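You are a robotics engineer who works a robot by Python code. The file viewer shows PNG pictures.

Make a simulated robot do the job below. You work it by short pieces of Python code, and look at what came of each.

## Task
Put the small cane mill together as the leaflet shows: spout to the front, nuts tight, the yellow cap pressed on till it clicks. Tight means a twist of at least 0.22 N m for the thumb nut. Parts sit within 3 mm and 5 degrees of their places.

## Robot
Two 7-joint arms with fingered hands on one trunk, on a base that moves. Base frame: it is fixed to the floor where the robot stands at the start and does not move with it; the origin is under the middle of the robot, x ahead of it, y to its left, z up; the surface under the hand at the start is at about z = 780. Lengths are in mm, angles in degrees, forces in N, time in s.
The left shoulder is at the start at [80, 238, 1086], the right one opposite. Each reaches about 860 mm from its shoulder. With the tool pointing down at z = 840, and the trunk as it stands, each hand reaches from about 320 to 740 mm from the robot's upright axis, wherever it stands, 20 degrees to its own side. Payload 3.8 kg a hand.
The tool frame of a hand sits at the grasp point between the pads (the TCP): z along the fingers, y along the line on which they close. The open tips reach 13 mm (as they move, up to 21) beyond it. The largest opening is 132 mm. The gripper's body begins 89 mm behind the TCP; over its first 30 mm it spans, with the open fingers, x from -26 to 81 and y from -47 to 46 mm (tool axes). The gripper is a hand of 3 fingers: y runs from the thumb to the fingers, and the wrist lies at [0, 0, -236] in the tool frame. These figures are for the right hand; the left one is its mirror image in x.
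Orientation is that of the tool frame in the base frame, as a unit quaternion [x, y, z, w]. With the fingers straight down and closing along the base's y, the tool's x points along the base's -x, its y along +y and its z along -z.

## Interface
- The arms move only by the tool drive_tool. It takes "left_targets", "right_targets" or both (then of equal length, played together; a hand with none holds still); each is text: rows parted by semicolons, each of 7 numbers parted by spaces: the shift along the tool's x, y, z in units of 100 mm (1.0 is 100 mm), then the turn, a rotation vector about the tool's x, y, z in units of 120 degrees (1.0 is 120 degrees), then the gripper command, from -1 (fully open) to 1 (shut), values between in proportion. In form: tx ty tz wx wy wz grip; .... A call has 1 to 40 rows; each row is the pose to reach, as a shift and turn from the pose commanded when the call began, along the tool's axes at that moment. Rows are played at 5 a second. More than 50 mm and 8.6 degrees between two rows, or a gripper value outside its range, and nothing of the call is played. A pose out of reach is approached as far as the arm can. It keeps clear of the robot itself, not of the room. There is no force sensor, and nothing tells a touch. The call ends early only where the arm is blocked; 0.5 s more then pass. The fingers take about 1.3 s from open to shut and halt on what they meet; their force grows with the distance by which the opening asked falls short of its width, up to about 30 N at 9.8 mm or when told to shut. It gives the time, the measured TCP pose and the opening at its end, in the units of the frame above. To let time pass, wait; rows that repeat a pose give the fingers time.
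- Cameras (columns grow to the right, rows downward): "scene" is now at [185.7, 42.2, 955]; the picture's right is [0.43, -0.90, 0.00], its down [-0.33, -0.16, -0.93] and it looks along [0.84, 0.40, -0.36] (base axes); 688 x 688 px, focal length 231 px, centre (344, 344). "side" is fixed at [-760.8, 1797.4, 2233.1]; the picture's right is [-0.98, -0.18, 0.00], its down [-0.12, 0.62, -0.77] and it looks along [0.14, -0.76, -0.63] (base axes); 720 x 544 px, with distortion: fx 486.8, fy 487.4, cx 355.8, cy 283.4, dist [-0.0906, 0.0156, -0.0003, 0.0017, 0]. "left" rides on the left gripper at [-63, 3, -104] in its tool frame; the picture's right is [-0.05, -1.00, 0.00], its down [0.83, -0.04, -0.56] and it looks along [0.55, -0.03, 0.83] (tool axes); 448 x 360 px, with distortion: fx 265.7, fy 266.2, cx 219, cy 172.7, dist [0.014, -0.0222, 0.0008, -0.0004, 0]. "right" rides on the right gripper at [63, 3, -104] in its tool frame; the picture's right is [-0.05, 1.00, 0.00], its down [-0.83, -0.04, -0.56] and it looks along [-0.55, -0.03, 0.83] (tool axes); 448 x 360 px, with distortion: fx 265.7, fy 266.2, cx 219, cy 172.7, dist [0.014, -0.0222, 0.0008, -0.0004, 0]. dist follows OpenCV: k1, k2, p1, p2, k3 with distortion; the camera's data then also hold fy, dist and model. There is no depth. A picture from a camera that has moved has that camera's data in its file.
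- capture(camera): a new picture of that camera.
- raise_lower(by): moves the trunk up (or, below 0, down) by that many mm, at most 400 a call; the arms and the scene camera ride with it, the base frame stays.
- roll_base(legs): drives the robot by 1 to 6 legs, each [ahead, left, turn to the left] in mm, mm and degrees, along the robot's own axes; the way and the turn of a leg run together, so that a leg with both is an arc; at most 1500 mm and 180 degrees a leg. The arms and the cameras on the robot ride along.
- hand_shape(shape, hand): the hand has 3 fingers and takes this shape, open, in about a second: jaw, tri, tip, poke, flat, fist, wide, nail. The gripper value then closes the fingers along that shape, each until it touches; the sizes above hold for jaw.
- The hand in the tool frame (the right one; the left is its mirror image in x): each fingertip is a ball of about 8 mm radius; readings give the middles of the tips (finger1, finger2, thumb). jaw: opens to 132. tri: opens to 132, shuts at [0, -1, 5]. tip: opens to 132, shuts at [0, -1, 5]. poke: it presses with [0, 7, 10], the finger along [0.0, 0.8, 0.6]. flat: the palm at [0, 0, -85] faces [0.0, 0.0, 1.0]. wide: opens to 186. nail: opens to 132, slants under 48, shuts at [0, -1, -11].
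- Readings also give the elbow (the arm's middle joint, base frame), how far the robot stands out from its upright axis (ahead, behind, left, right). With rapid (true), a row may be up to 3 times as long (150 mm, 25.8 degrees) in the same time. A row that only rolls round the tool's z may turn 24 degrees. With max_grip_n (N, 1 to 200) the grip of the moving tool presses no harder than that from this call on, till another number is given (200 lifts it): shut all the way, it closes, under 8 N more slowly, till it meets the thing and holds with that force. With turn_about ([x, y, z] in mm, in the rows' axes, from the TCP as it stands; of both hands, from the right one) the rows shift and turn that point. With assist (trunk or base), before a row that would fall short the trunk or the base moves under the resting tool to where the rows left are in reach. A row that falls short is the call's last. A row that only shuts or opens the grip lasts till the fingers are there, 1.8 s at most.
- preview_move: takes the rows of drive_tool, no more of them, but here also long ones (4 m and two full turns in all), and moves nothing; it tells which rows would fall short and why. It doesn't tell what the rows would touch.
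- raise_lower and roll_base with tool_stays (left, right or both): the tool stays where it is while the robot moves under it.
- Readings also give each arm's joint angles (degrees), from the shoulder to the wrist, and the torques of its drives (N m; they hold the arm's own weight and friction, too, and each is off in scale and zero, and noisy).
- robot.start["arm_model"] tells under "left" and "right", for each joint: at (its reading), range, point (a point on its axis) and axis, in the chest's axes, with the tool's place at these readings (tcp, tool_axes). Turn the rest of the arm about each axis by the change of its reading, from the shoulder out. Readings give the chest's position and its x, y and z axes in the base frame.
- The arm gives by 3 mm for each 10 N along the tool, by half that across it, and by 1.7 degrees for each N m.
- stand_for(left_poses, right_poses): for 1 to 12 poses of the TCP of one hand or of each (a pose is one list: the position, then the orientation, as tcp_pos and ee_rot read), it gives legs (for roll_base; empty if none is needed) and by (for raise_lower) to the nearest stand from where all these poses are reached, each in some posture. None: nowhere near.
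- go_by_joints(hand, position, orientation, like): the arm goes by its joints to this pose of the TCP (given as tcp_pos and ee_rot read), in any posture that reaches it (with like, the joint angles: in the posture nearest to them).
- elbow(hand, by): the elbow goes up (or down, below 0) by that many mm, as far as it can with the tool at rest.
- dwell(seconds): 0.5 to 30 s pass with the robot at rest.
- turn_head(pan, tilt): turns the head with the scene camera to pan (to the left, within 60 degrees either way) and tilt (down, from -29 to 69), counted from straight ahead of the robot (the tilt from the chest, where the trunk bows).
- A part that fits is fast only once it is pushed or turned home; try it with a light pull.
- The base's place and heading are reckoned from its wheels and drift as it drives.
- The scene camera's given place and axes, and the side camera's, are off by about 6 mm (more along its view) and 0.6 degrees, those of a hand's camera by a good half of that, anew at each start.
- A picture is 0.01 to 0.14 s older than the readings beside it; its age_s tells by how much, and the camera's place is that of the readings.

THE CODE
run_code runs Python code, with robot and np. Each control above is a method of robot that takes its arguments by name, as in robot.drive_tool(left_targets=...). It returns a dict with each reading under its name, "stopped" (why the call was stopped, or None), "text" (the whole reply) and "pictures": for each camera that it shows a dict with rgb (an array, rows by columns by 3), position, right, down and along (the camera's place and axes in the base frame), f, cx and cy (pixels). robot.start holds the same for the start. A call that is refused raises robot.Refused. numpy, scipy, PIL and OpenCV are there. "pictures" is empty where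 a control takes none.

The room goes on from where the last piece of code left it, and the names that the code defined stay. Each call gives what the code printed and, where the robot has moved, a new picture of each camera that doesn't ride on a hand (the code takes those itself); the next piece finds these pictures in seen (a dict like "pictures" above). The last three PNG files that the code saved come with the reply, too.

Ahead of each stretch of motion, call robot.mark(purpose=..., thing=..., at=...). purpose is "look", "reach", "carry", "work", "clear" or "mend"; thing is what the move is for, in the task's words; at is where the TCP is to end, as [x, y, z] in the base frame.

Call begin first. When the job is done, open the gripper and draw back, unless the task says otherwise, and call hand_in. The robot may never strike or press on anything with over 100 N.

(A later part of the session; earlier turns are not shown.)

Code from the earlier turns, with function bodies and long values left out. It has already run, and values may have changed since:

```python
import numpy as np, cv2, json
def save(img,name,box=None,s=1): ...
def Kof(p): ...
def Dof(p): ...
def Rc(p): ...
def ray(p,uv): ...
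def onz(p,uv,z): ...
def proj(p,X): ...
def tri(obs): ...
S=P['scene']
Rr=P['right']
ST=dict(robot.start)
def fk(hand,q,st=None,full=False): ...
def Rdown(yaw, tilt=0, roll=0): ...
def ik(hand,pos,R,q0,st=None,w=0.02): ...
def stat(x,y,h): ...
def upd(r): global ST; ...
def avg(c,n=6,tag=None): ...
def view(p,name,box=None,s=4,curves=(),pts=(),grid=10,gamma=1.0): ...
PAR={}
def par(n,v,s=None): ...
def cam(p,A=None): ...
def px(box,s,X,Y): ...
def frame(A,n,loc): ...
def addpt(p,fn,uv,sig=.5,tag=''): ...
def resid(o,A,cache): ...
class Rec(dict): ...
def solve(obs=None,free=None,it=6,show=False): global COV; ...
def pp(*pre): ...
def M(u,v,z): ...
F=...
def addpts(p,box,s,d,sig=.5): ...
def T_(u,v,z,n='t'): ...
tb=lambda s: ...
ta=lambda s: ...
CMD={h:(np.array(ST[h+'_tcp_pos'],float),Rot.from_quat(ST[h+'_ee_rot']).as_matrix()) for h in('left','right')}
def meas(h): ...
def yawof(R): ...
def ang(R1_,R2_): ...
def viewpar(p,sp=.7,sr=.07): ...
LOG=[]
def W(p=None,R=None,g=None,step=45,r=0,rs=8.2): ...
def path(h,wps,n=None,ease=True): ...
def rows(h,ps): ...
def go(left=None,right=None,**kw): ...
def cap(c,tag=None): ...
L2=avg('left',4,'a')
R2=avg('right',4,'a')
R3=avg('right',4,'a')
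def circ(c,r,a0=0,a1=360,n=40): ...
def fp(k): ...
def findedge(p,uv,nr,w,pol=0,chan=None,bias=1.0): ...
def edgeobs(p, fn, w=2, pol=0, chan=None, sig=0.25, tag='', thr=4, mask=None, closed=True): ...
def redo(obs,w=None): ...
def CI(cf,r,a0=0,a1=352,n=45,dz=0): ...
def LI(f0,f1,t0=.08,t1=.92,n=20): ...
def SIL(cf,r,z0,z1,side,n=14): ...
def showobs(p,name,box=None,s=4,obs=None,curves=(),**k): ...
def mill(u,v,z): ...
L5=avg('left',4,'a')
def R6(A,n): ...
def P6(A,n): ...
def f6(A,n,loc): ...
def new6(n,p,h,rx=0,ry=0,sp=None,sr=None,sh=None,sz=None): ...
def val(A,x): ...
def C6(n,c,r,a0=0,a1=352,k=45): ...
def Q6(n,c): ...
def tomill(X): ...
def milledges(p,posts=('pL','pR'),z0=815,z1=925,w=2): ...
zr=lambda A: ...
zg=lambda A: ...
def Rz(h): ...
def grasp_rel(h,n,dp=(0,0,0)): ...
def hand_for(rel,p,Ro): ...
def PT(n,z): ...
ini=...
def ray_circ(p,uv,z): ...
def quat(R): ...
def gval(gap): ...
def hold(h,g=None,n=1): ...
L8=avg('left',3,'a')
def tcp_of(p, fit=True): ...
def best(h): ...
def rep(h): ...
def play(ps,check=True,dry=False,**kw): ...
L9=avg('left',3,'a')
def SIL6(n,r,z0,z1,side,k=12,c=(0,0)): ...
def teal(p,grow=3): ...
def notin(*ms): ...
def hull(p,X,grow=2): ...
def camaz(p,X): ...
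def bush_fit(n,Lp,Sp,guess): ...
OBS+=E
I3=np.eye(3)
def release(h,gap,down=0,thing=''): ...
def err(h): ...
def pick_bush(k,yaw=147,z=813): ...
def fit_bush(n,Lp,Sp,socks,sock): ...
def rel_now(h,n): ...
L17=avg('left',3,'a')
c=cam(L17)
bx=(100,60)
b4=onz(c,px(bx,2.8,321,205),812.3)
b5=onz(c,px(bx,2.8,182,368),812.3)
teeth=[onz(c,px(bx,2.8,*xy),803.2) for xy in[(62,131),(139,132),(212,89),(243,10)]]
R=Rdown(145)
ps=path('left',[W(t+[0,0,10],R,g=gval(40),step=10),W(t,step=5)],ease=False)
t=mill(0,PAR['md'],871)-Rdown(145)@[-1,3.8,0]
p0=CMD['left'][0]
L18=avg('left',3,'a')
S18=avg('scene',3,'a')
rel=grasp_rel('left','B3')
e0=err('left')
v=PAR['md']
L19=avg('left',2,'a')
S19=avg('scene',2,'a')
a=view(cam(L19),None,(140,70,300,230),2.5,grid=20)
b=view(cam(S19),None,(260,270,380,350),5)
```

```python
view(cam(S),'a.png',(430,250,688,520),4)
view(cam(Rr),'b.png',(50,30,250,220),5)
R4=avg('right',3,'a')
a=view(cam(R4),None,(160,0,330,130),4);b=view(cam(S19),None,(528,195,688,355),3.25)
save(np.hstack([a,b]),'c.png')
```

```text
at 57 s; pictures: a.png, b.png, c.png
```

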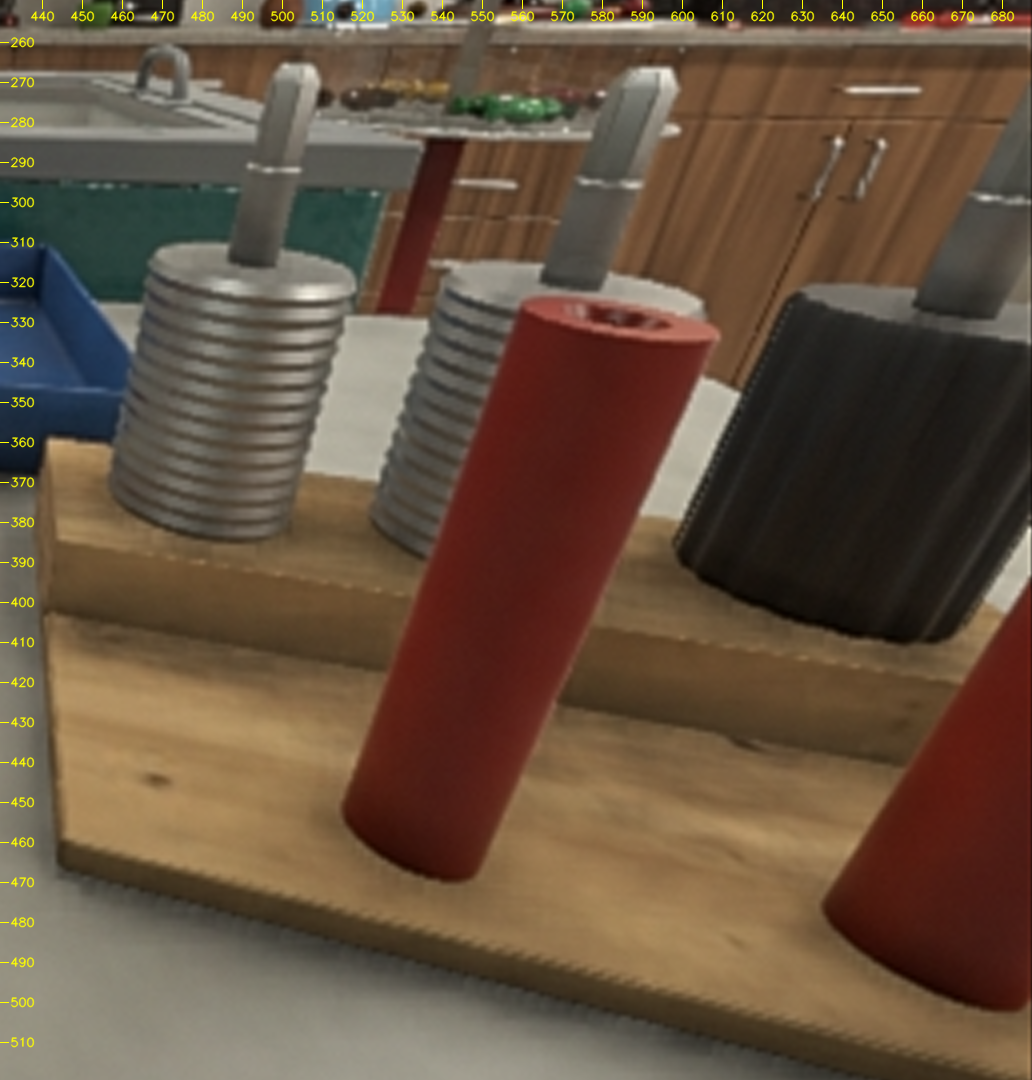

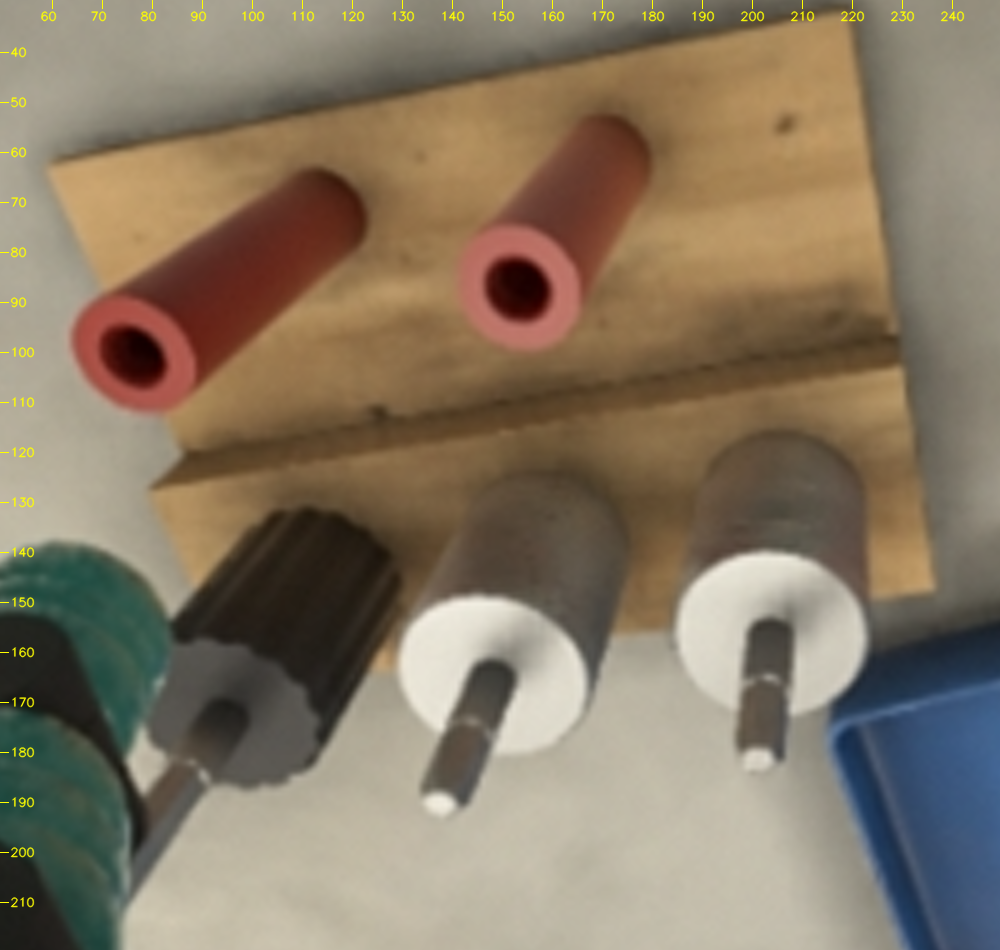

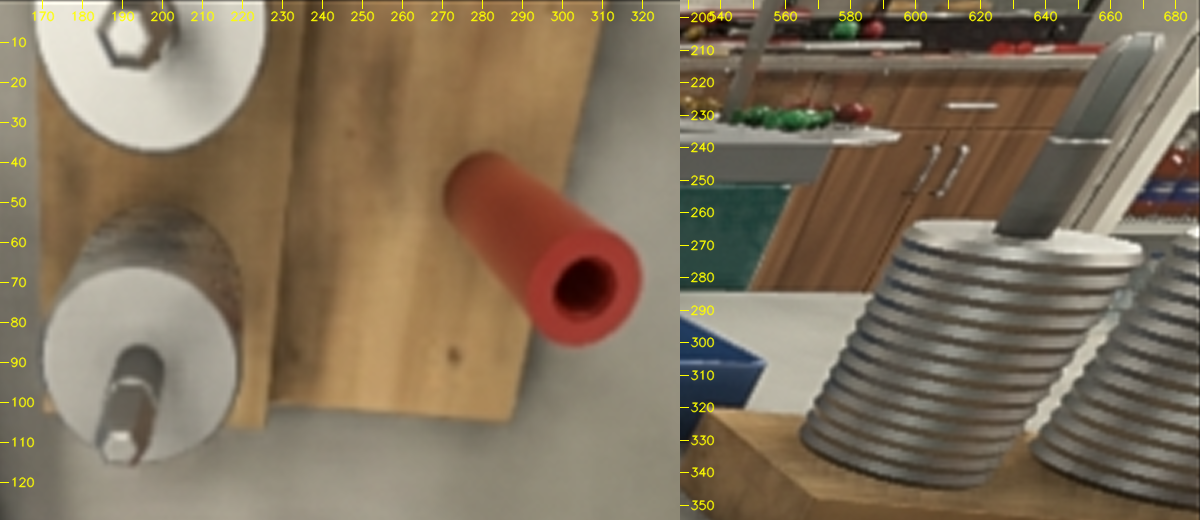

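```python
for n,v in dict(r1x=468,r1y=5,r2x=482,r2y=-58,r3x=495,r3y=-120,u1x=380,u1y=-35,u2x=395,u2y=-125,rzt=885,rzb=812,rzp=942,rzh=912,rr=25,rs=6,uzt=908,uzb=788,ur=12,uri=6.5).items(): par(n,v)
for k in('r1','r2','r3'): F[k]=PT(k,'rzt');F[k+'p']=PT(k,'rzp');F[k+'h']=PT(k,'rzh');F[k+'b']=PT(k,'rzb')
for k in('u1','u2'): F[k]=PT(k,'uzt');F[k+'b']=PT(k,'uzb')
n0=len(OBS)
addpts(S,(430,250),4,dict(r1=(253,266),r1p=(298,67),r2p=(648,70),r1h=(274,168),r2h=(609,182),u1=(618,319),u1b=(415,840),r1b=(203,505)),1)
addpts(Rr,(50,30),5,dict(r1=(772,632),r2=(493,673),r3=(232,713),r1p=(757,758),r2p=(439,802),u1=(520,288),u2=(133,354)),.6)
addpts(R4,(160,0),4,dict(r1=(142,363),r1p=(119,445),r2p=(124,38),u1=(584,287)),.6)
addpts(S19,(528,195),3.25,dict(r1p=(1140-680,37),r1h=(1082-680,141),r1=(1024-680,238)),1)
addpts(R2,(0,0),2.5,dict(r1p=(210,77)),.6)
addpts(R3,(0,0),2.5,dict(r1p=(474,278),u1=(765,179)),.6)
OBS+=milledges(S19)
solve()
E=[]
for p in(R4,Rr): E+=edgeobs(p,CI(F['r1'],'rr'),2,-1,tag='r1 top')+edgeobs(p,CI(F['u1'],'uri'),2,1,tag='u1 in')
E+=edgeobs(Rr,CI(F['r2'],'rr'),2,-1,tag='r2 top')+edgeobs(R4,CI(F['r2'],'rr'),3,-1,tag='r2 top')+edgeobs(Rr,CI(F['u2'],'uri'),2,1,tag='u2 in')
for sd in(-1,1): E+=edgeobs(S,SIL(F['u1'],'ur',800,870,sd),3,closed=False,tag='u1 sil')+edgeobs(R4,SIL(F['u1'],'ur',800,890,sd),2,closed=False,tag='u1 sil')+edgeobs(S19,SIL(F['r1'],'rs',890,908,sd),3,closed=False,tag='shaft')
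for p in(S,S19): az=camaz(p,fp('r1'));E+=edgeobs(p,CI(F['r1b'],'rr',az-60,az+60,20),3,1,tag='r1 bottom')
solve(OBS+E);redo(E,1.5);OBS+=E;solve();pp('r','u');pp('m')
a=showobs(R4,None,(160,0,330,130),3);b=showobs(S19,None,(528,195,688,351),2.5)
def ortho(p,c,z,half=35,s=8,h=0):
    g=np.arange(-half,half,1/s)+.5/s;V,U=np.meshgrid(-g,-g)   # up = heading h, left = h+90
    X=np.stack([U.ravel(),V.ravel(),0*U.ravel()],1)@Rz(h).T+[c[0],c[1],z]
    uv=proj(cam(p),X).astype(np.float32);return cv2.remap(p['rgb'],uv[:,0].reshape(U.shape),uv[:,1].reshape(U.shape),cv2.INTER_CUBIC)
def gam(a,g): return (255*(a/255.)**g).astype(np.uint8)
save(np.hstack([a,b]),'a.png')
save(gam(np.hstack([ortho(p,fp(k),PAR['gz'],s=6) for p,k in((L9,'g1'),(L8,'g2'),(L2,'g1'))]),.6),'b.png')
```

```text
median abs px 0.17
median abs px 0.16
median abs px 0.16
right0=-1.11(0.63)  right1=2.75(0.74)  right2=2.82(1.08)  right3=-0.33(0.07)  right4=-0.27(0.08)  right5=0.27(0.09)  r1x=476.71(0.55)  r1y=-1.53(0.55)  r2x=484.08(0.63)  r2y=-71.34(0.66)  r3x=490.66(1.17)  r3y=-139.53(1.16)  u1x=384.91(0.62)  u1y=-41.58(0.60)  u2x=393.51(0.74)  u2y=-121.30(0.80)  rzt=888.40(1.09)  rzb=813.51(1.04)  rzp=939.48(1.08)  rzh=914.60(1.14)  rr=23.14(0.09)  rs=5.95(0.05)  uzt=906.07(1.11)  uzb=788.09(1.57)  ur=11.57(0.05)  uri=6.40(0.06)
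mx=394.75(0.46)  my=267.42(0.45)  mh=13.61(0.09)  mzt=780.83(0.99)  mzb=809.02(0.99)  mzs=839.51(0.98)  mzp=956.26(0.99)  md=52.26(0.10)  mp=125.65(0.24)  ma=149.24(0.31)  mb=58.26(0.20)  mzc=789.78(1.11)  mc=162.55(0.37)  mso=16.72(0.04)  msi=11.83(0.05)  mpr=4.83(0.02)  msc=12.46(0.06)  mst=15.60(0.00)  msb=11.30(0.00)
at 57 s; pictures: a.png, b.png
```

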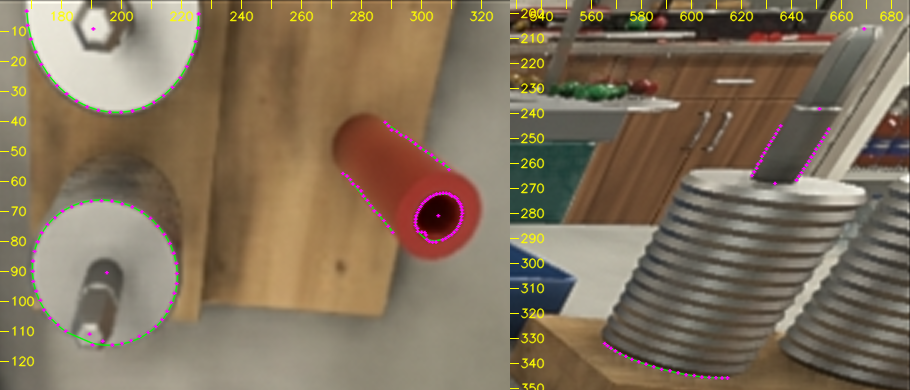

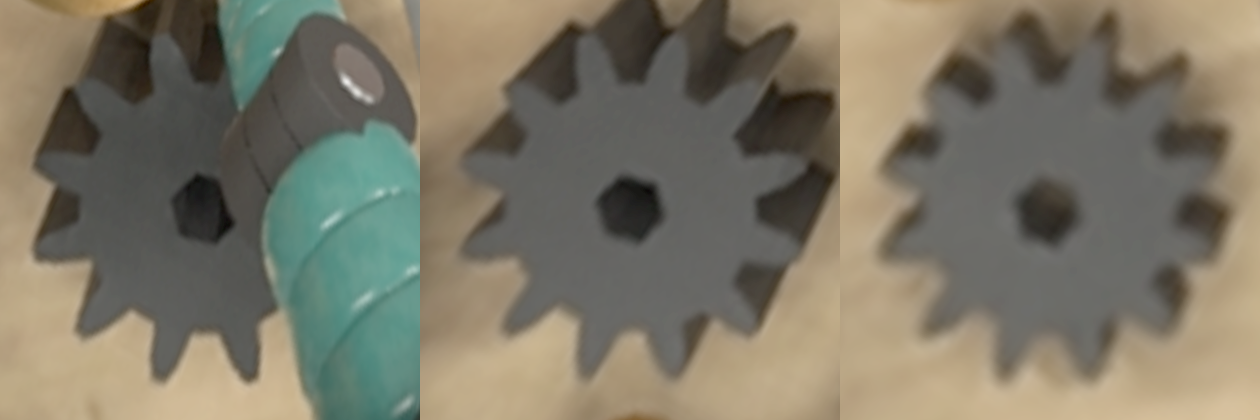

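```python
release('left',42,0,'third bush')
p0=CMD['left'][0];r1=fp('r1');h2=fp('h2')
robot.mark(purpose='reach',thing='first grooved roller (right hand); left hand toward the top plate',at=[r1[0],r1[1],880])
go([W(p0+[0,0,25],step=20),W(p0+[0,5,165],r=50),W((370,560,1010),110,g=gval(72),r=80),W((h2[0],h2[1],950),105)],
   [W((r1[0],r1[1],975),284,g=gval(70),r=20),W((r1[0],r1[1],955),step=8)])
L20=avg('left',3,'a');R6_=avg('right',4,'a');S20=avg('scene',3,'a')
view(cam(L20),'l.png',s=2.2,grid=20,pts=[fp(k) for k in ini])
a=view(cam(R6_),None,(130,0,330,200),3.5,grid=20,curves=[circ(fp('r1'),23.1)],pts=[fp('r1p')])
b=ortho(R6_,fp('r1'),PAR['rzp'],10,35)
save(np.hstack([a,b]),'a.png')
```

```text
left cmd [379.5 314.8 848. ] yaw 145.0 d [-0.4  0.  -2.1] fk [-0.6  0.  -1.2] rot [-0.1  0.2 -0. ] gap 42.6 q [108, 57, -77, 120, -89, 86, -48] t 58.5
left cmd [387.6 647.8 950. ] yaw 105.0 d [-0.4  2.1 -1.1] fk [-0.2  2.1 -1.1] rot [-0.2  0.3  0.1] gap 70.5 q [97, 98, -63, 98, -77, 94, -149] t 61.6
right cmd [476.7  -1.5 955. ] yaw 284.0 d [0.4 0.3 1.8] fk [-0.2  1.1  0.9] rot [ 0.1 -0.1  0.1] gap 70.5 q [105, 79, -60, 115, 103, -98, -122] t 61.6
at 62 s; pictures: scene, side, l.png, a.png
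```

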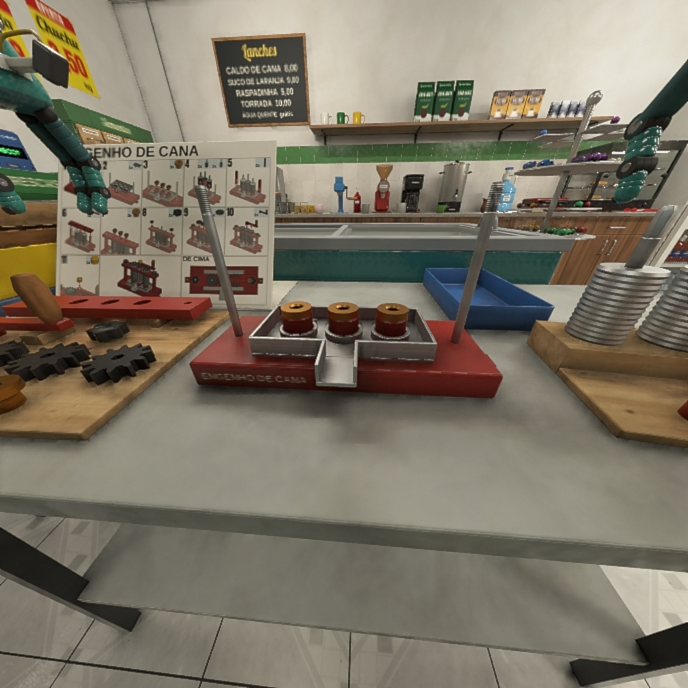

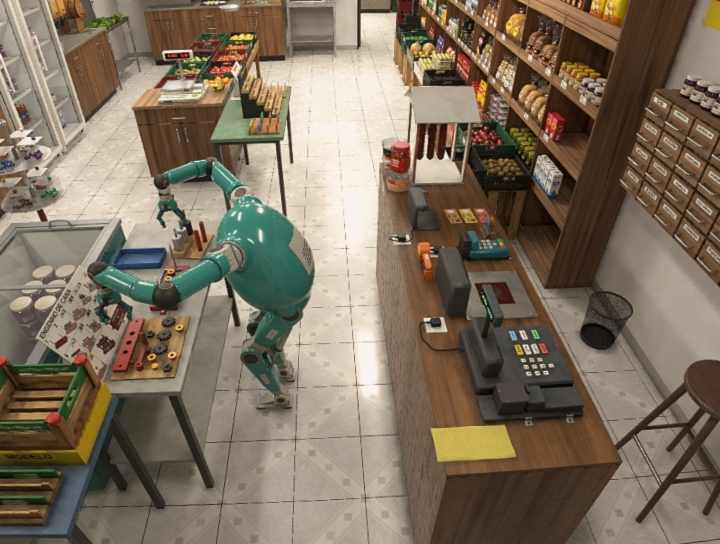

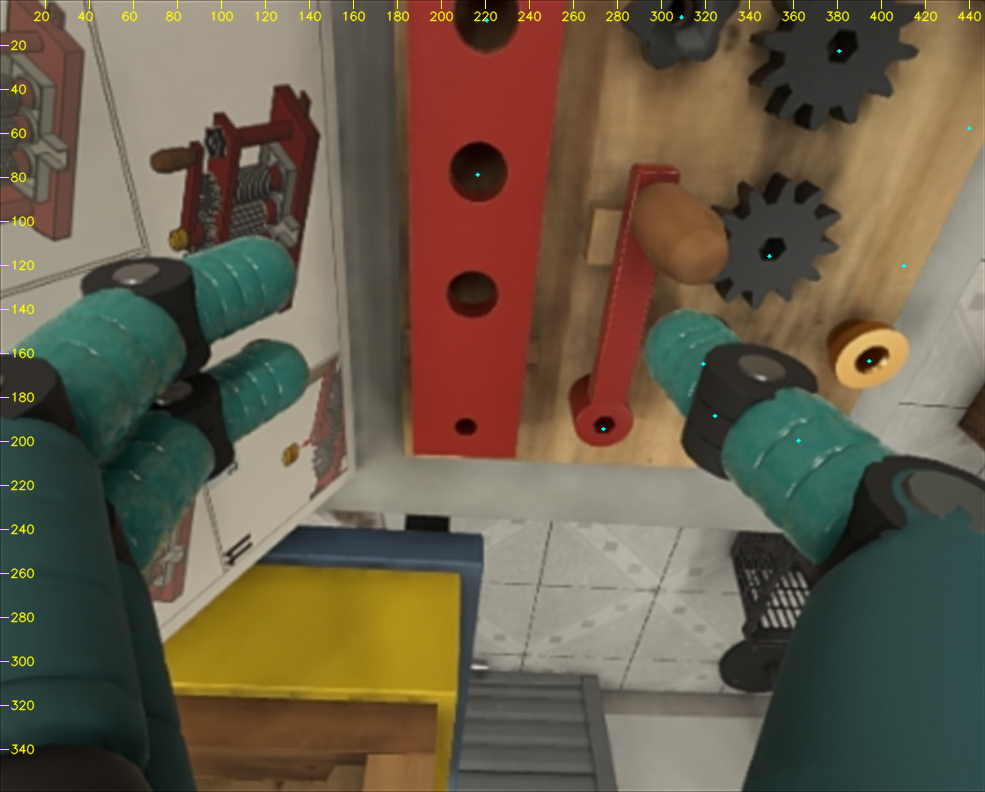

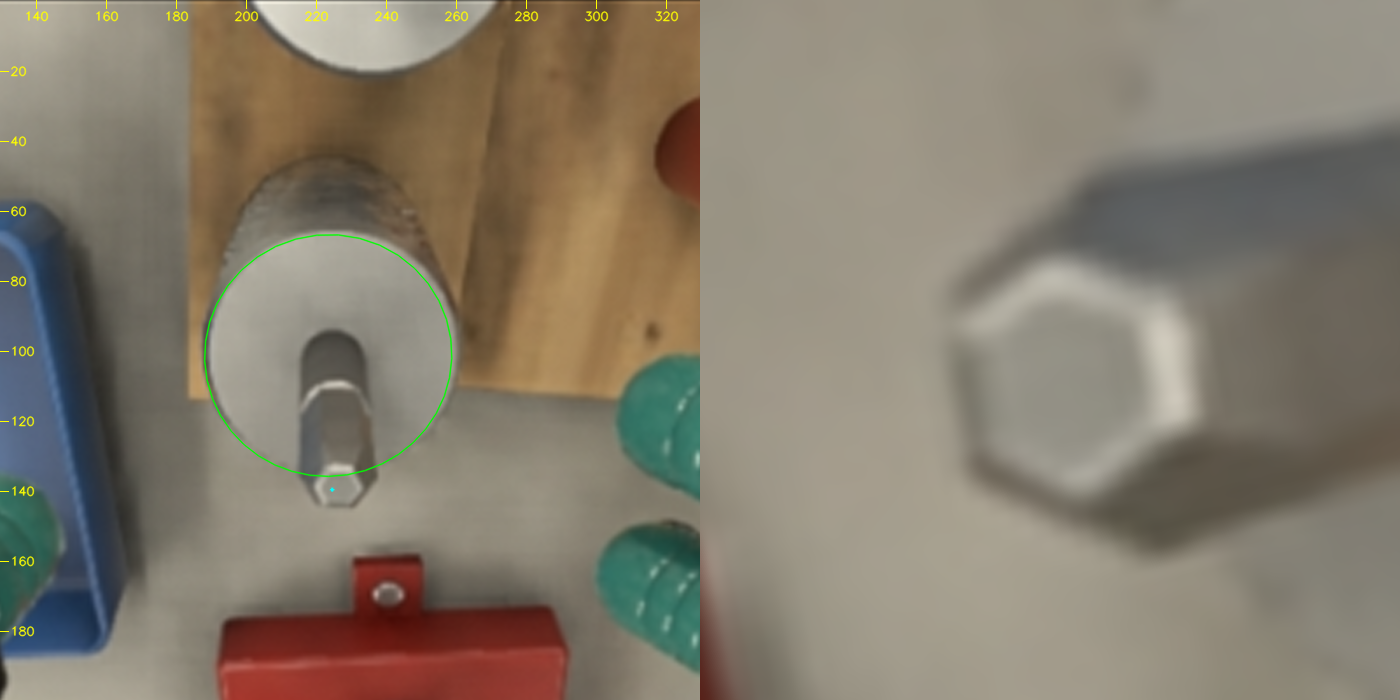

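```python
addpts(L20,(0,0),2.2,dict(h2=(479,171),ck=(604,424),g3=(775,250),g2=(843,45),b6=(872,360)),.6)
addpts(R6_,(130,0),3.5,dict(r1p=(338,487),cR=(388,594)),.5)
OBS+=edgeobs(R6_,CI(F['r1'],'rr'),2,-1,tag='r1 top')
solve();pp('r','ck','h','g')
a=np.hstack([ortho(L20,fp('ck'),PAR['ckz'],16,13,15),ortho(L20,fp('g3'),PAR['gz'],32,6.5,15),ortho(L20,fp('g2'),PAR['gz'],32,6.5,15)])
save(gam(a,.6),'a.png')
save(ortho(L20,(350,660),815,150,2.6,15),'b.png')
```

```text
median abs px 0.16
right0=-1.37(0.60)  right1=2.68(0.72)  right2=3.04(1.05)  right3=-0.33(0.06)  right4=-0.25(0.08)  right5=0.25(0.08)  gz=803.57(1.07)  ckz=814.68(1.92)  g1x=293.20(0.67)  g1y=488.64(0.75)  g2x=272.51(0.71)  g2y=565.81(0.73)  g3x=251.64(0.86)  g3y=642.89(0.87)  h0x=418.57(0.64)  h0y=526.17(0.72)  h1x=399.81(0.78)  h1y=597.49(0.95)  h2x=387.10(0.77)  h2y=647.32(0.83)  ckx=287.55(1.25)  cky=747.34(1.61)  r1x=476.64(0.50)  r1y=-1.58(0.51)  r2x=484.04(0.58)  r2y=-71.34(0.62)  r3x=490.67(1.14)  r3y=-139.51(1.12)  rzt=888.15(1.07)  rzb=813.54(1.03)  rzp=939.56(1.06)  rzh=914.58(1.13)  rr=23.12(0.08)  rs=5.95(0.05)
at 62 s; pictures: a.png, b.png
```

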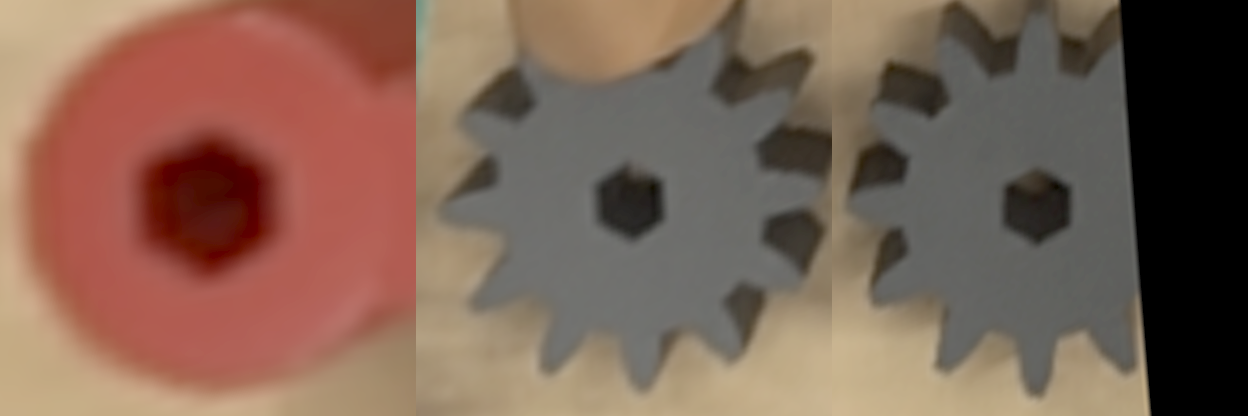

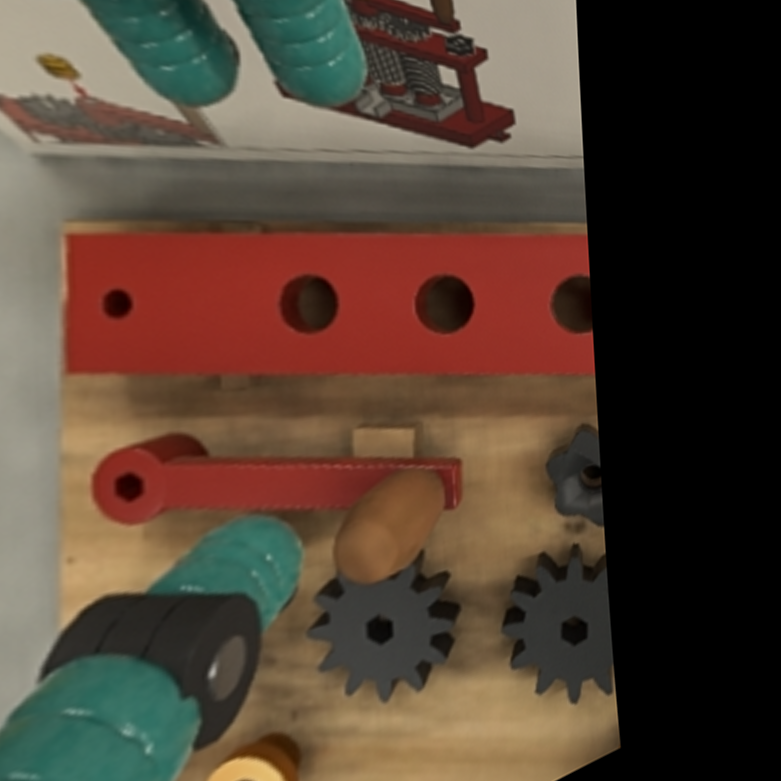

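```python
def polar(p,c,z,rs,n=720):
    a=np.radians(np.arange(n)*360/n);X=np.stack([c[0]+np.outer(rs,np.cos(a)).ravel(),c[1]+np.outer(rs,np.sin(a)).ravel(),np.full(len(rs)*n,z)],1)
    uv=proj(cam(p),X).astype(np.float32);return cv2.remap(p['rgb'].astype(np.float32),uv[:,0].reshape(len(rs),n),uv[:,1].reshape(len(rs),n),cv2.INTER_CUBIC)
def HEX(n,r,z,hname,k=5,faces=range(6),t=.28):
    def fn(A,o=None):
        out=[];rr=val(A,r)
        for f in faces:
            a0=np.radians(A[hname]+60*f);a1=a0+np.pi/3;P0=np.array([np.cos(a0),np.sin(a0)])*rr;P1=np.array([np.cos(a1),np.sin(a1)])*rr
            for s in np.linspace(t,1-t,k): q=P0+(P1-P0)*s;out.append([A[n+'x']+q[0],A[n+'y']+q[1],val(A,z)])
        return np.array(out)
    return fn
def fithex(p,c,z,r,h0,pol=1,w=1.5,faces=range(6),thr=2):
    par('Hx',c[0]);par('Hy',c[1]);par('Hh',h0);par('Hr',r)
    for it in range(4):
        E=[]
        for f in faces:
            fn=HEX('H','Hr',z,'Hh',5,[f]);cc=cam(p);uv=proj(cc,fn(PAR));tg=uv[-1]-uv[0];nr=np.array([tg[1],-tg[0]]);nr/=np.linalg.norm(nr)
            if (uv.mean(0)-proj(cc,[PAR['Hx'],PAR['Hy'],z])[0])@nr<0: nr=-nr
            nr=np.tile(nr,(5,1));e,st=findedge(p,uv,nr,w,pol);ok=st>thr
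            if ok.sum(): E.append(dict(p=p,fn=(lambda fn,ok:lambda A,o=None:fn(A)[ok])(fn,ok),uv=e[ok],n=nr[ok],sig=.3,tag='hex'))
        with quiet(): solve(E,lambda s:s in('Hx','Hy','Hh','Hr'),it=3)
    return np.array([PAR['Hx'],PAR['Hy'],PAR['Hh'],PAR['Hr']])
import contextlib,io
quiet=lambda:contextlib.redirect_stdout(io.StringIO())
for p,k in((L8,'g2'),(L8,'g3'),(L20,'g2'),(L20,'g3'),(L5,'g1'),(L2,'g1'),(L2,'g2')):
    hx=fithex(p,fp(k),PAR['gz'],6.2,11)
    pl=polar(p,hx[:2],PAR['gz'],np.linspace(24.5,27,4));az=camaz(p,fp(k));a=np.arange(720)/2
    g=(pl[:,:,0]-pl[:,:,2]).mean(0);m=np.abs((a-az+180)%360-180)>100;g=g-g[m].mean()
    ph=np.degrees(np.angle(-(g*np.exp(1j*12*np.radians(a)))[m].sum()))/12%30
    print(p['id'],k,hx,'teeth %.1f'%ph)
print(fithex(L20,fp('ck'),PAR['ckz'],6.2,15))
```

```text
24 g2 [272.76 565.7   14.07   5.98] teeth 14.5
24 g3 [252.24 643.09  12.2    5.99] teeth 14.7
46 g2 [272.69 566.34  14.31   6.04] teeth 15.0
46 g3 [252.63 642.21  20.23   6.04] teeth 19.0
17 g1 [293.19 488.    16.19   5.93] teeth 14.4
10 g1 [292.96 489.08  11.21   5.84] teeth 15.0
10 g2 [272.42 566.52  18.06   5.84] teeth 14.6
[287.81 747.37  13.69   5.95]
at 62 s; pictures: none, as the robot has not moved
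```

```python
def pick_roller(k,yaw,z=880):
    b=fp(k);R=Rdown(yaw);t=np.array([b[0],b[1],z])-2*R[:,1]
    ps=path('right',[W(t+[0,0,18],R,step=25),W(t,step=9)],ease=False);ps.append((ps[-1][0],ps[-1][1],1.))
    play({'right':ps},max_grip_n=200);print(ST['right_fingertips'])
pick_roller('r1',291)
R7=avg('right',3,'a')
p0=CMD['right'][0]
robot.mark(purpose='carry',thing='first grooved roller',at=mill(2,PAR['md'],914).tolist())
go(None,[W(p0+[0,0,32],step=8),W(p0+[0,0,62],step=18)],)
print(ST['right_fingertips'])
R8=avg('right',3,'a');S21=avg('scene',3,'a')
a=view(cam(R7),None,(140,70,310,270),2.5,grid=20,curves=[circ(fp('r1'),23.1)]);b=view(cam(R8),None,(140,70,310,270),2.5,grid=20)
c=view(cam(S21),None,(528,150,688,350),2.5)
save(np.hstack([a,b,c]),'a.png')
```

```text
right cmd [478.5  -0.9 880. ] yaw 291.0 d [-0.2 -1.1 -0.2] fk [-0.8  0.2  0. ] rot [ 0.   0.3 -0.2] gap 41.2 q [98, 78, -65, 117, 95, -89, -129] t 65.2
[[11.9, 29.3, 5.2], [-11.5, 29.2, 4.5], [0.0, -28.1, 3.8]]
right cmd [478.5  -0.9 942. ] yaw 291.0 d [-0.  -0.8  0.7] fk [-0.9 -0.7  1.1] rot [0.  0.  0.1] gap 41.2 q [103, 79, -61, 115, 101, -96, -130] t 67.8
[[11.9, 29.3, 5.2], [-11.5, 29.2, 4.5], [0.0, -28.1, 3.8]]
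at 68 s; pictures: scene, side, a.png
```

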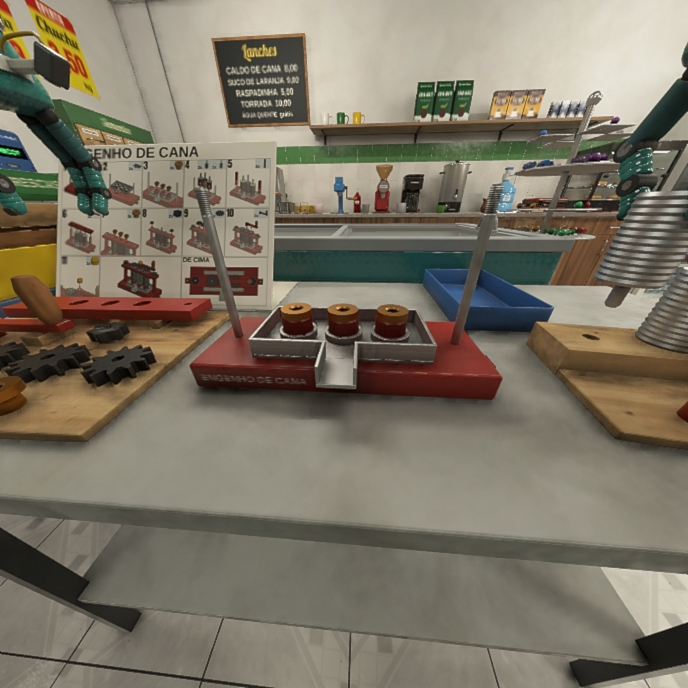

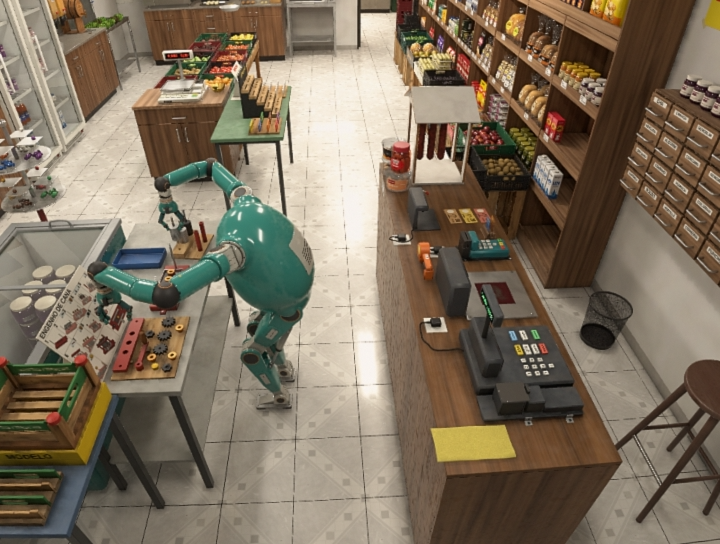

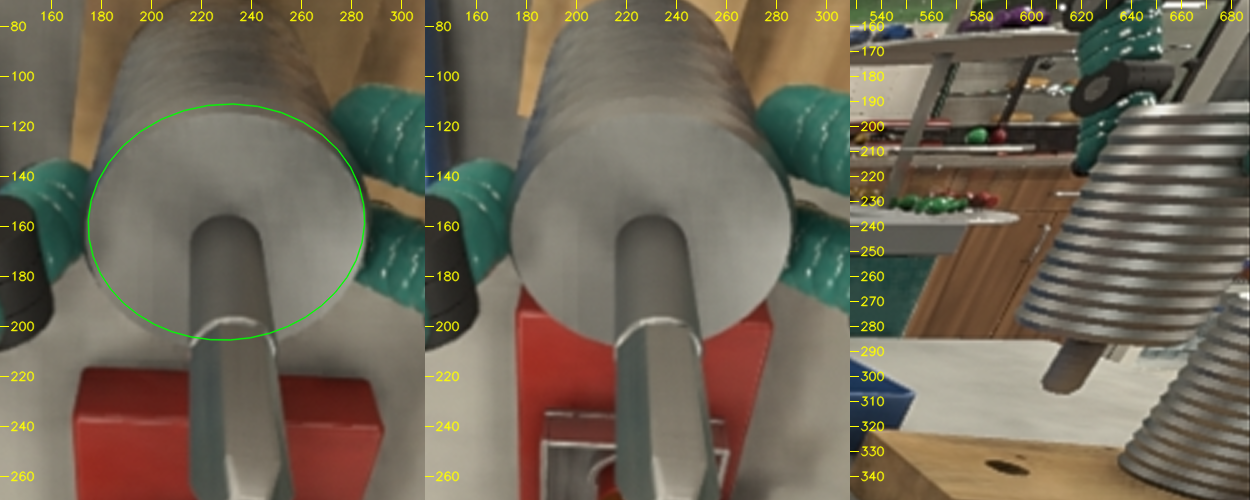

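```python
YR=PAR['mh']+270
def carry_roller(v,z=943,yaw=YR):
    t=mill(0,v,z)-2*Rdown(yaw)[:,1]
    go(None,[W(mill(100,-170,975),yaw,r=70),W(mill(85,v-10,975),r=50),W(t+[0,0,22],step=30,r=15),W(t,step=7)])
carry_roller(PAR['md'])
R9=avg('right',4,'a');S22=avg('scene',4,'a')
a=view(cam(R9),None,(130,0,330,330),2.5,grid=20,curves=[circ(mill(0,v,847.5),r) for v in(0,52.26) for r in(7.9,16.6)])
c=view(cam(S22),None,(245,180,355,345),5)
save(np.hstack([a,c]),'a.png')
```

```text
right cmd [384.2 318.4 943. ] yaw 283.6 d [ 0.  -0.3 -0.7] fk [ 0.6 -0.1 -0.2] rot [ 0.1  0.1 -0. ] gap 41.2 q [120, 25, -68, 90, 96, -96, -92] t 70.8
at 71 s; pictures: scene, side, a.png
```

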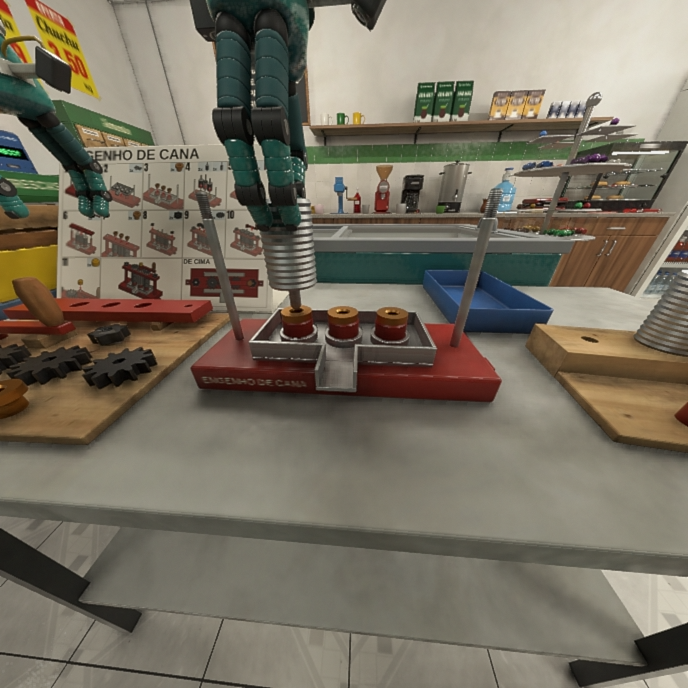

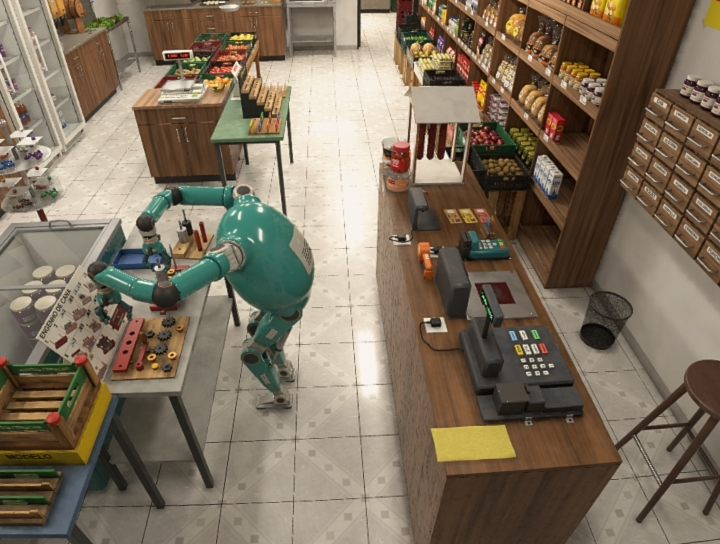

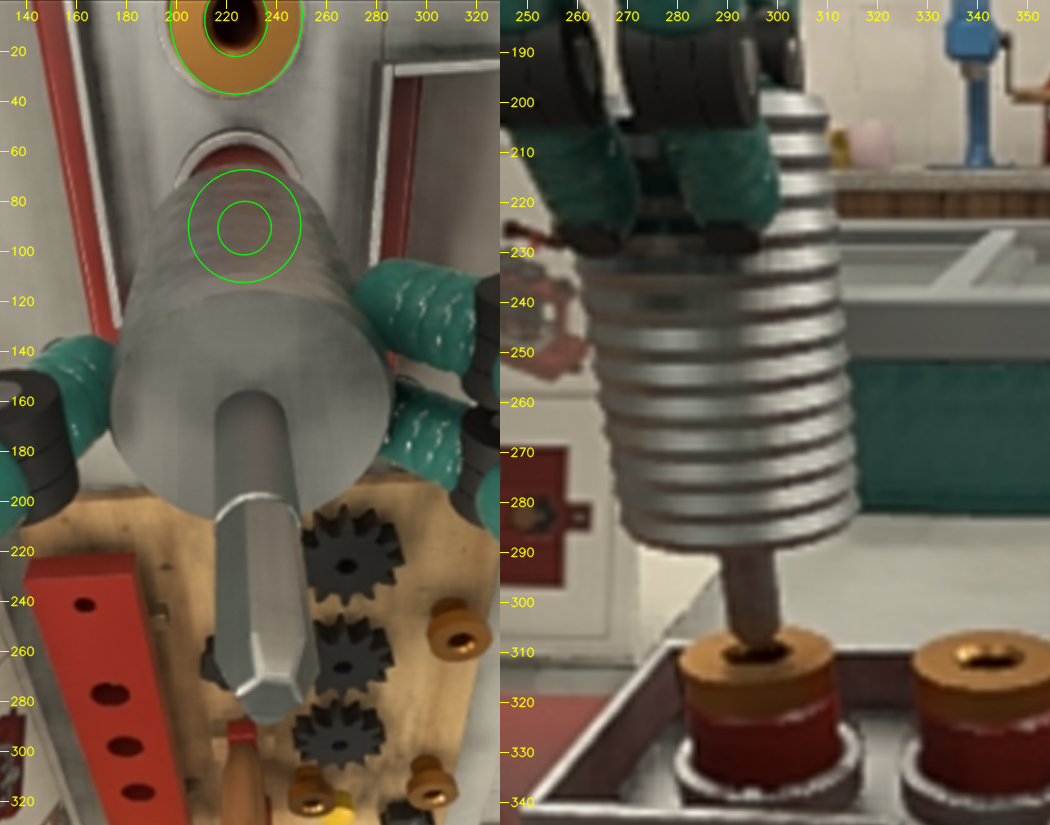

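```python
par('lbz',847.5,1.5)
for k,s in(('L',1),('M',0),('R',-1)):
    par('lb%su'%k,0,.35);par('lb%sv'%k,0,.35)
    F['lb'+k]=(lambda k,s:lambda A,o=None:frame(A,'m',[A['lb%su'%k],s*A['md']+A['lb%sv'%k],A['lbz']]))(k,s)
def orange(p,grow=0):
    a=p['rgb'].astype(float);r,g,b=a[...,0],a[...,1],a[...,2];m=((g>.45*r)&(g<.85*r)&(b<.62*g+3)&(r>30)).astype(np.uint8)
    return cv2.dilate(m,np.ones((2*grow+1,)*2,np.uint8))>0
def bushedges(p,ks,mask=None,w=2.5):
    E=[]
    for k in ks:
        f=F['lb'+k];az=camaz(p,f(PAR)[0])
        if p['cam']=='scene':
            E+=edgeobs(p,CI(f,'br',az+100,az+260,14),w,0,tag='lb far',mask=mask)
            for sd in(-1,1): E+=edgeobs(p,SIL(F['s'+k],'mso',829,837,sd,6),w,closed=False,tag='sock sil',mask=mask)
        else:
            E+=edgeobs(p,CI(f,'br',az+95,az+265,24),w,0,chan=[1,0,-1],tag='lb far',mask=mask)+edgeobs(p,CI(f,'bri',az-80,az+80,14),w,1,tag='lb hole',mask=mask)
    return E
def fit_roller(n,Rp,Sp,ks_s,ks_r,dark=False,top=8):
    p,R=tcp_of(Rp,False);new6(n,p+R@[-.8,2,-top],0,sr=1,sh=.001,sz=1.5)
    az=camaz(Rp,P6(PAR,n));tl=teal(Rp,2) ;ts=teal(Sp,1)
    def body(p,z0,z1,r=24): return hull(p,np.r_[f6(PAR,n,circ([0,0,z0],r)),f6(PAR,n,circ([0,0,z1],r))],2)
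    mr=notin(body(Rp,0,-75),teal(Rp,2));ms=notin(body(Sp,0,-75),body(Sp,-75,-98,7))
    E=milledges(Sp,w=3,z1=900)+bushedges(Sp,ks_s,ms)+bushedges(Rp,ks_r,mr,4)
    sh=hull(Rp,np.r_[f6(PAR,n,circ([0,0,0],6.5)),f6(PAR,n,circ([0,0,75],6.5))],4)
    if not dark: E+=edgeobs(Rp,C6(n,(0,0,0),'rr',az+110,az+250,40),3,0,tag='top',mask=notin(tl,sh))
    for sd in(-1,1):
        E+=edgeobs(Rp,SIL6(n,'rs',3,23,sd),3,closed=False,tag='shaft')
        E+=edgeobs(Sp,SIL6(n,'rs',-92,-84,sd),3,closed=False,tag='stub')
    E+=edgeobs(Rp,C6(n,(0,0,0),'rs',az-70,az+70,14),3,1,tag='shaft foot')
    azs=camaz(Sp,P6(PAR,n));E+=edgeobs(Sp,C6(n,(0,0,-74.6),'rr',azs-60,azs+60,20),3,0,tag='bottom')
    fr=lambda s:s.startswith((n,'v%d_'%Rp['id'],'v%d_'%Sp['id'],'lb'))
    solve(E,fr);redo(E,1.5);solve(E,fr);pp(n,'lb');print(tomill(f6(PAR,n,[[0,0,0],[0,0,-96]])))
    u,v=proj(cam(Sp),f6(PAR,n,[0,0,-96]))[0].astype(int)
    b=showobs(Rp,None,(150,0,310,240),3,obs=E);c=showobs(Sp,None,(u-65,v-45,u+65,v+45),5,obs=E)
    c=np.vstack([c,np.zeros((b.shape[0]-c.shape[0],c.shape[1],3),np.uint8)]);save(np.hstack([b,c]),'a.png');return E
E=fit_roller('Q1',R9,S22,'LMR','M')
```

```text
median abs px 0.17
median abs px 0.16
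lbz=847.30(0.49)  lbLu=-0.14(0.29)  lbLv=-0.08(0.21)  lbMu=0.03(0.27)  lbMv=0.39(0.20)  lbRu=0.21(0.29)  lbRv=-0.35(0.22)  Q1x=383.29(0.28)  Q1y=318.78(0.24)  Q1z=950.63(0.47)  Q1h=-0.00(0.00)  Q1rx=-0.08(0.16)  Q1ry=-0.61(0.14)
[[  1.26  52.83 950.63]
 [  2.22  52.46 854.64]]
at 71 s; pictures: a.png
```

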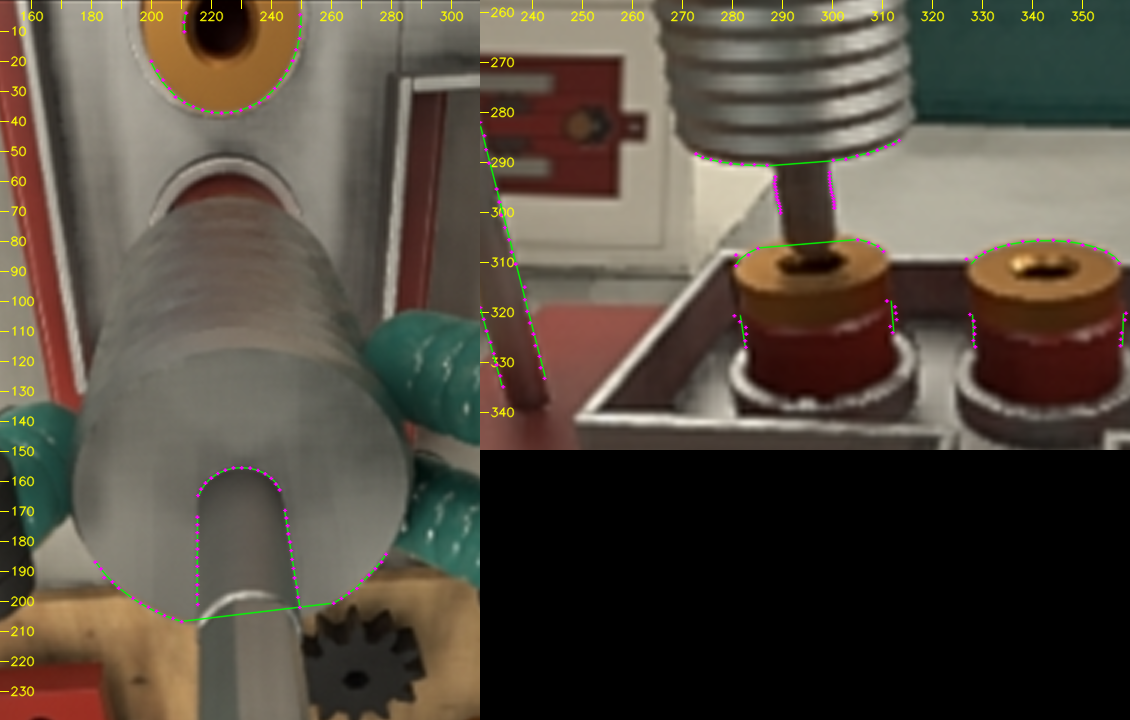

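```python
par('rro',23.7,.3)
def refine_roller(n,Rp,Sp,E,r='rro'):
    az=camaz(Rp,P6(PAR,n));tl=teal(Rp,3)
    E2=[]
    for sd in(-1,1): E2+=edgeobs(Rp,SIL6(n,r,-70,-18,sd,20),3,closed=False,tag='body',mask=notin(tl),thr=3)
    E2+=edgeobs(Rp,C6(n,(0,0,-73),r,az-55,az+55,20),3,0,tag='bottom')
    fr=lambda s:s.startswith((n,'v%d_'%Rp['id'],'v%d_'%Sp['id'],'lb','rro'))
    E=E+E2;solve(E,fr);redo(E,1.5);solve(E,fr);pp(n,'lb','rro');print(tomill(f6(PAR,n,[[0,0,0],[0,0,-96]])))
    showobs(Rp,'a.png',(150,0,310,240),3,obs=E,curves=[circ(F['s'+k](PAR)[0]*[1,1,0]+[0,0,820.5],21.2) for k in 'LMR'])
    return E
E=refine_roller('Q1',R9,S22,E)
```

```text
median abs px 0.17
median abs px 0.16
lbz=847.36(0.49)  lbLu=-0.15(0.29)  lbLv=-0.05(0.21)  lbMu=-0.08(0.26)  lbMv=0.58(0.16)  lbRu=0.19(0.29)  lbRv=-0.33(0.23)  Q1x=383.17(0.27)  Q1y=318.94(0.21)  Q1z=950.67(0.47)  Q1h=-0.00(0.00)  Q1rx=-0.17(0.10)  Q1ry=-0.74(0.08)  rro=24.54(0.07)
[[  1.18  53.01 950.67]
 [  2.32  52.43 854.67]]
at 71 s; pictures: a.png
```

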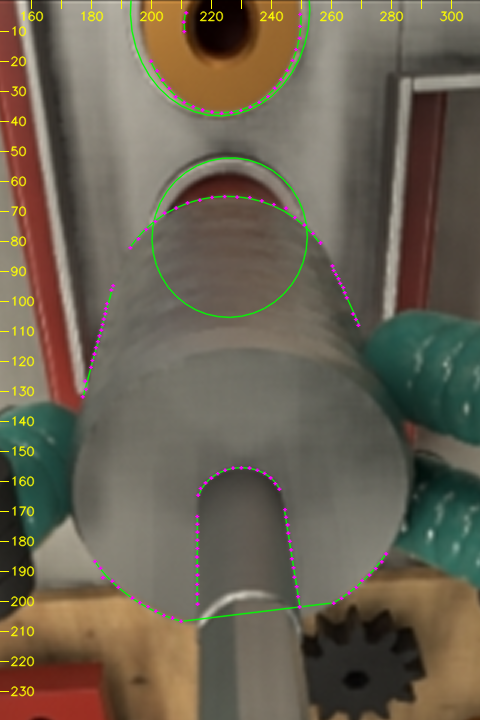

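```python
rel=grasp_rel('right','Q1');v=PAR['md']
go(None,[W(*hand_for(rel,mill(-.1,v,946),I3),step=3),W(*hand_for(rel,mill(-.1,v,935),I3),step=4)])
R10=avg('right',2,'a');S23=avg('scene',2,'a');print(ST['right_joint torques'],LOG[-2][3]['right_joint torques'])
a=view(cam(R10),None,(150,0,310,300),2,grid=20)
c=view(cam(S23),None,(245,230,365,350),5)
save(np.hstack([a,c]),'a.png')
```

```text
right cmd [383.  317.3 927.3] yaw 283.6 d [ 0.3 -0.2 -0.1] fk [-0.5  0.3  0.2] rot [ 0.1 -0.1  0.2] gap 41.2 q [119, 25, -69, 91, 96, -95, -91] t 72.3
[17.6, 5.24, 7.33, -0.31, -0.04, 0.01, -0.06] [17.57, 5.78, 7.25, -0.06, -0.07, -0.11, -0.09]
at 72 s; pictures: scene, side, a.png
```

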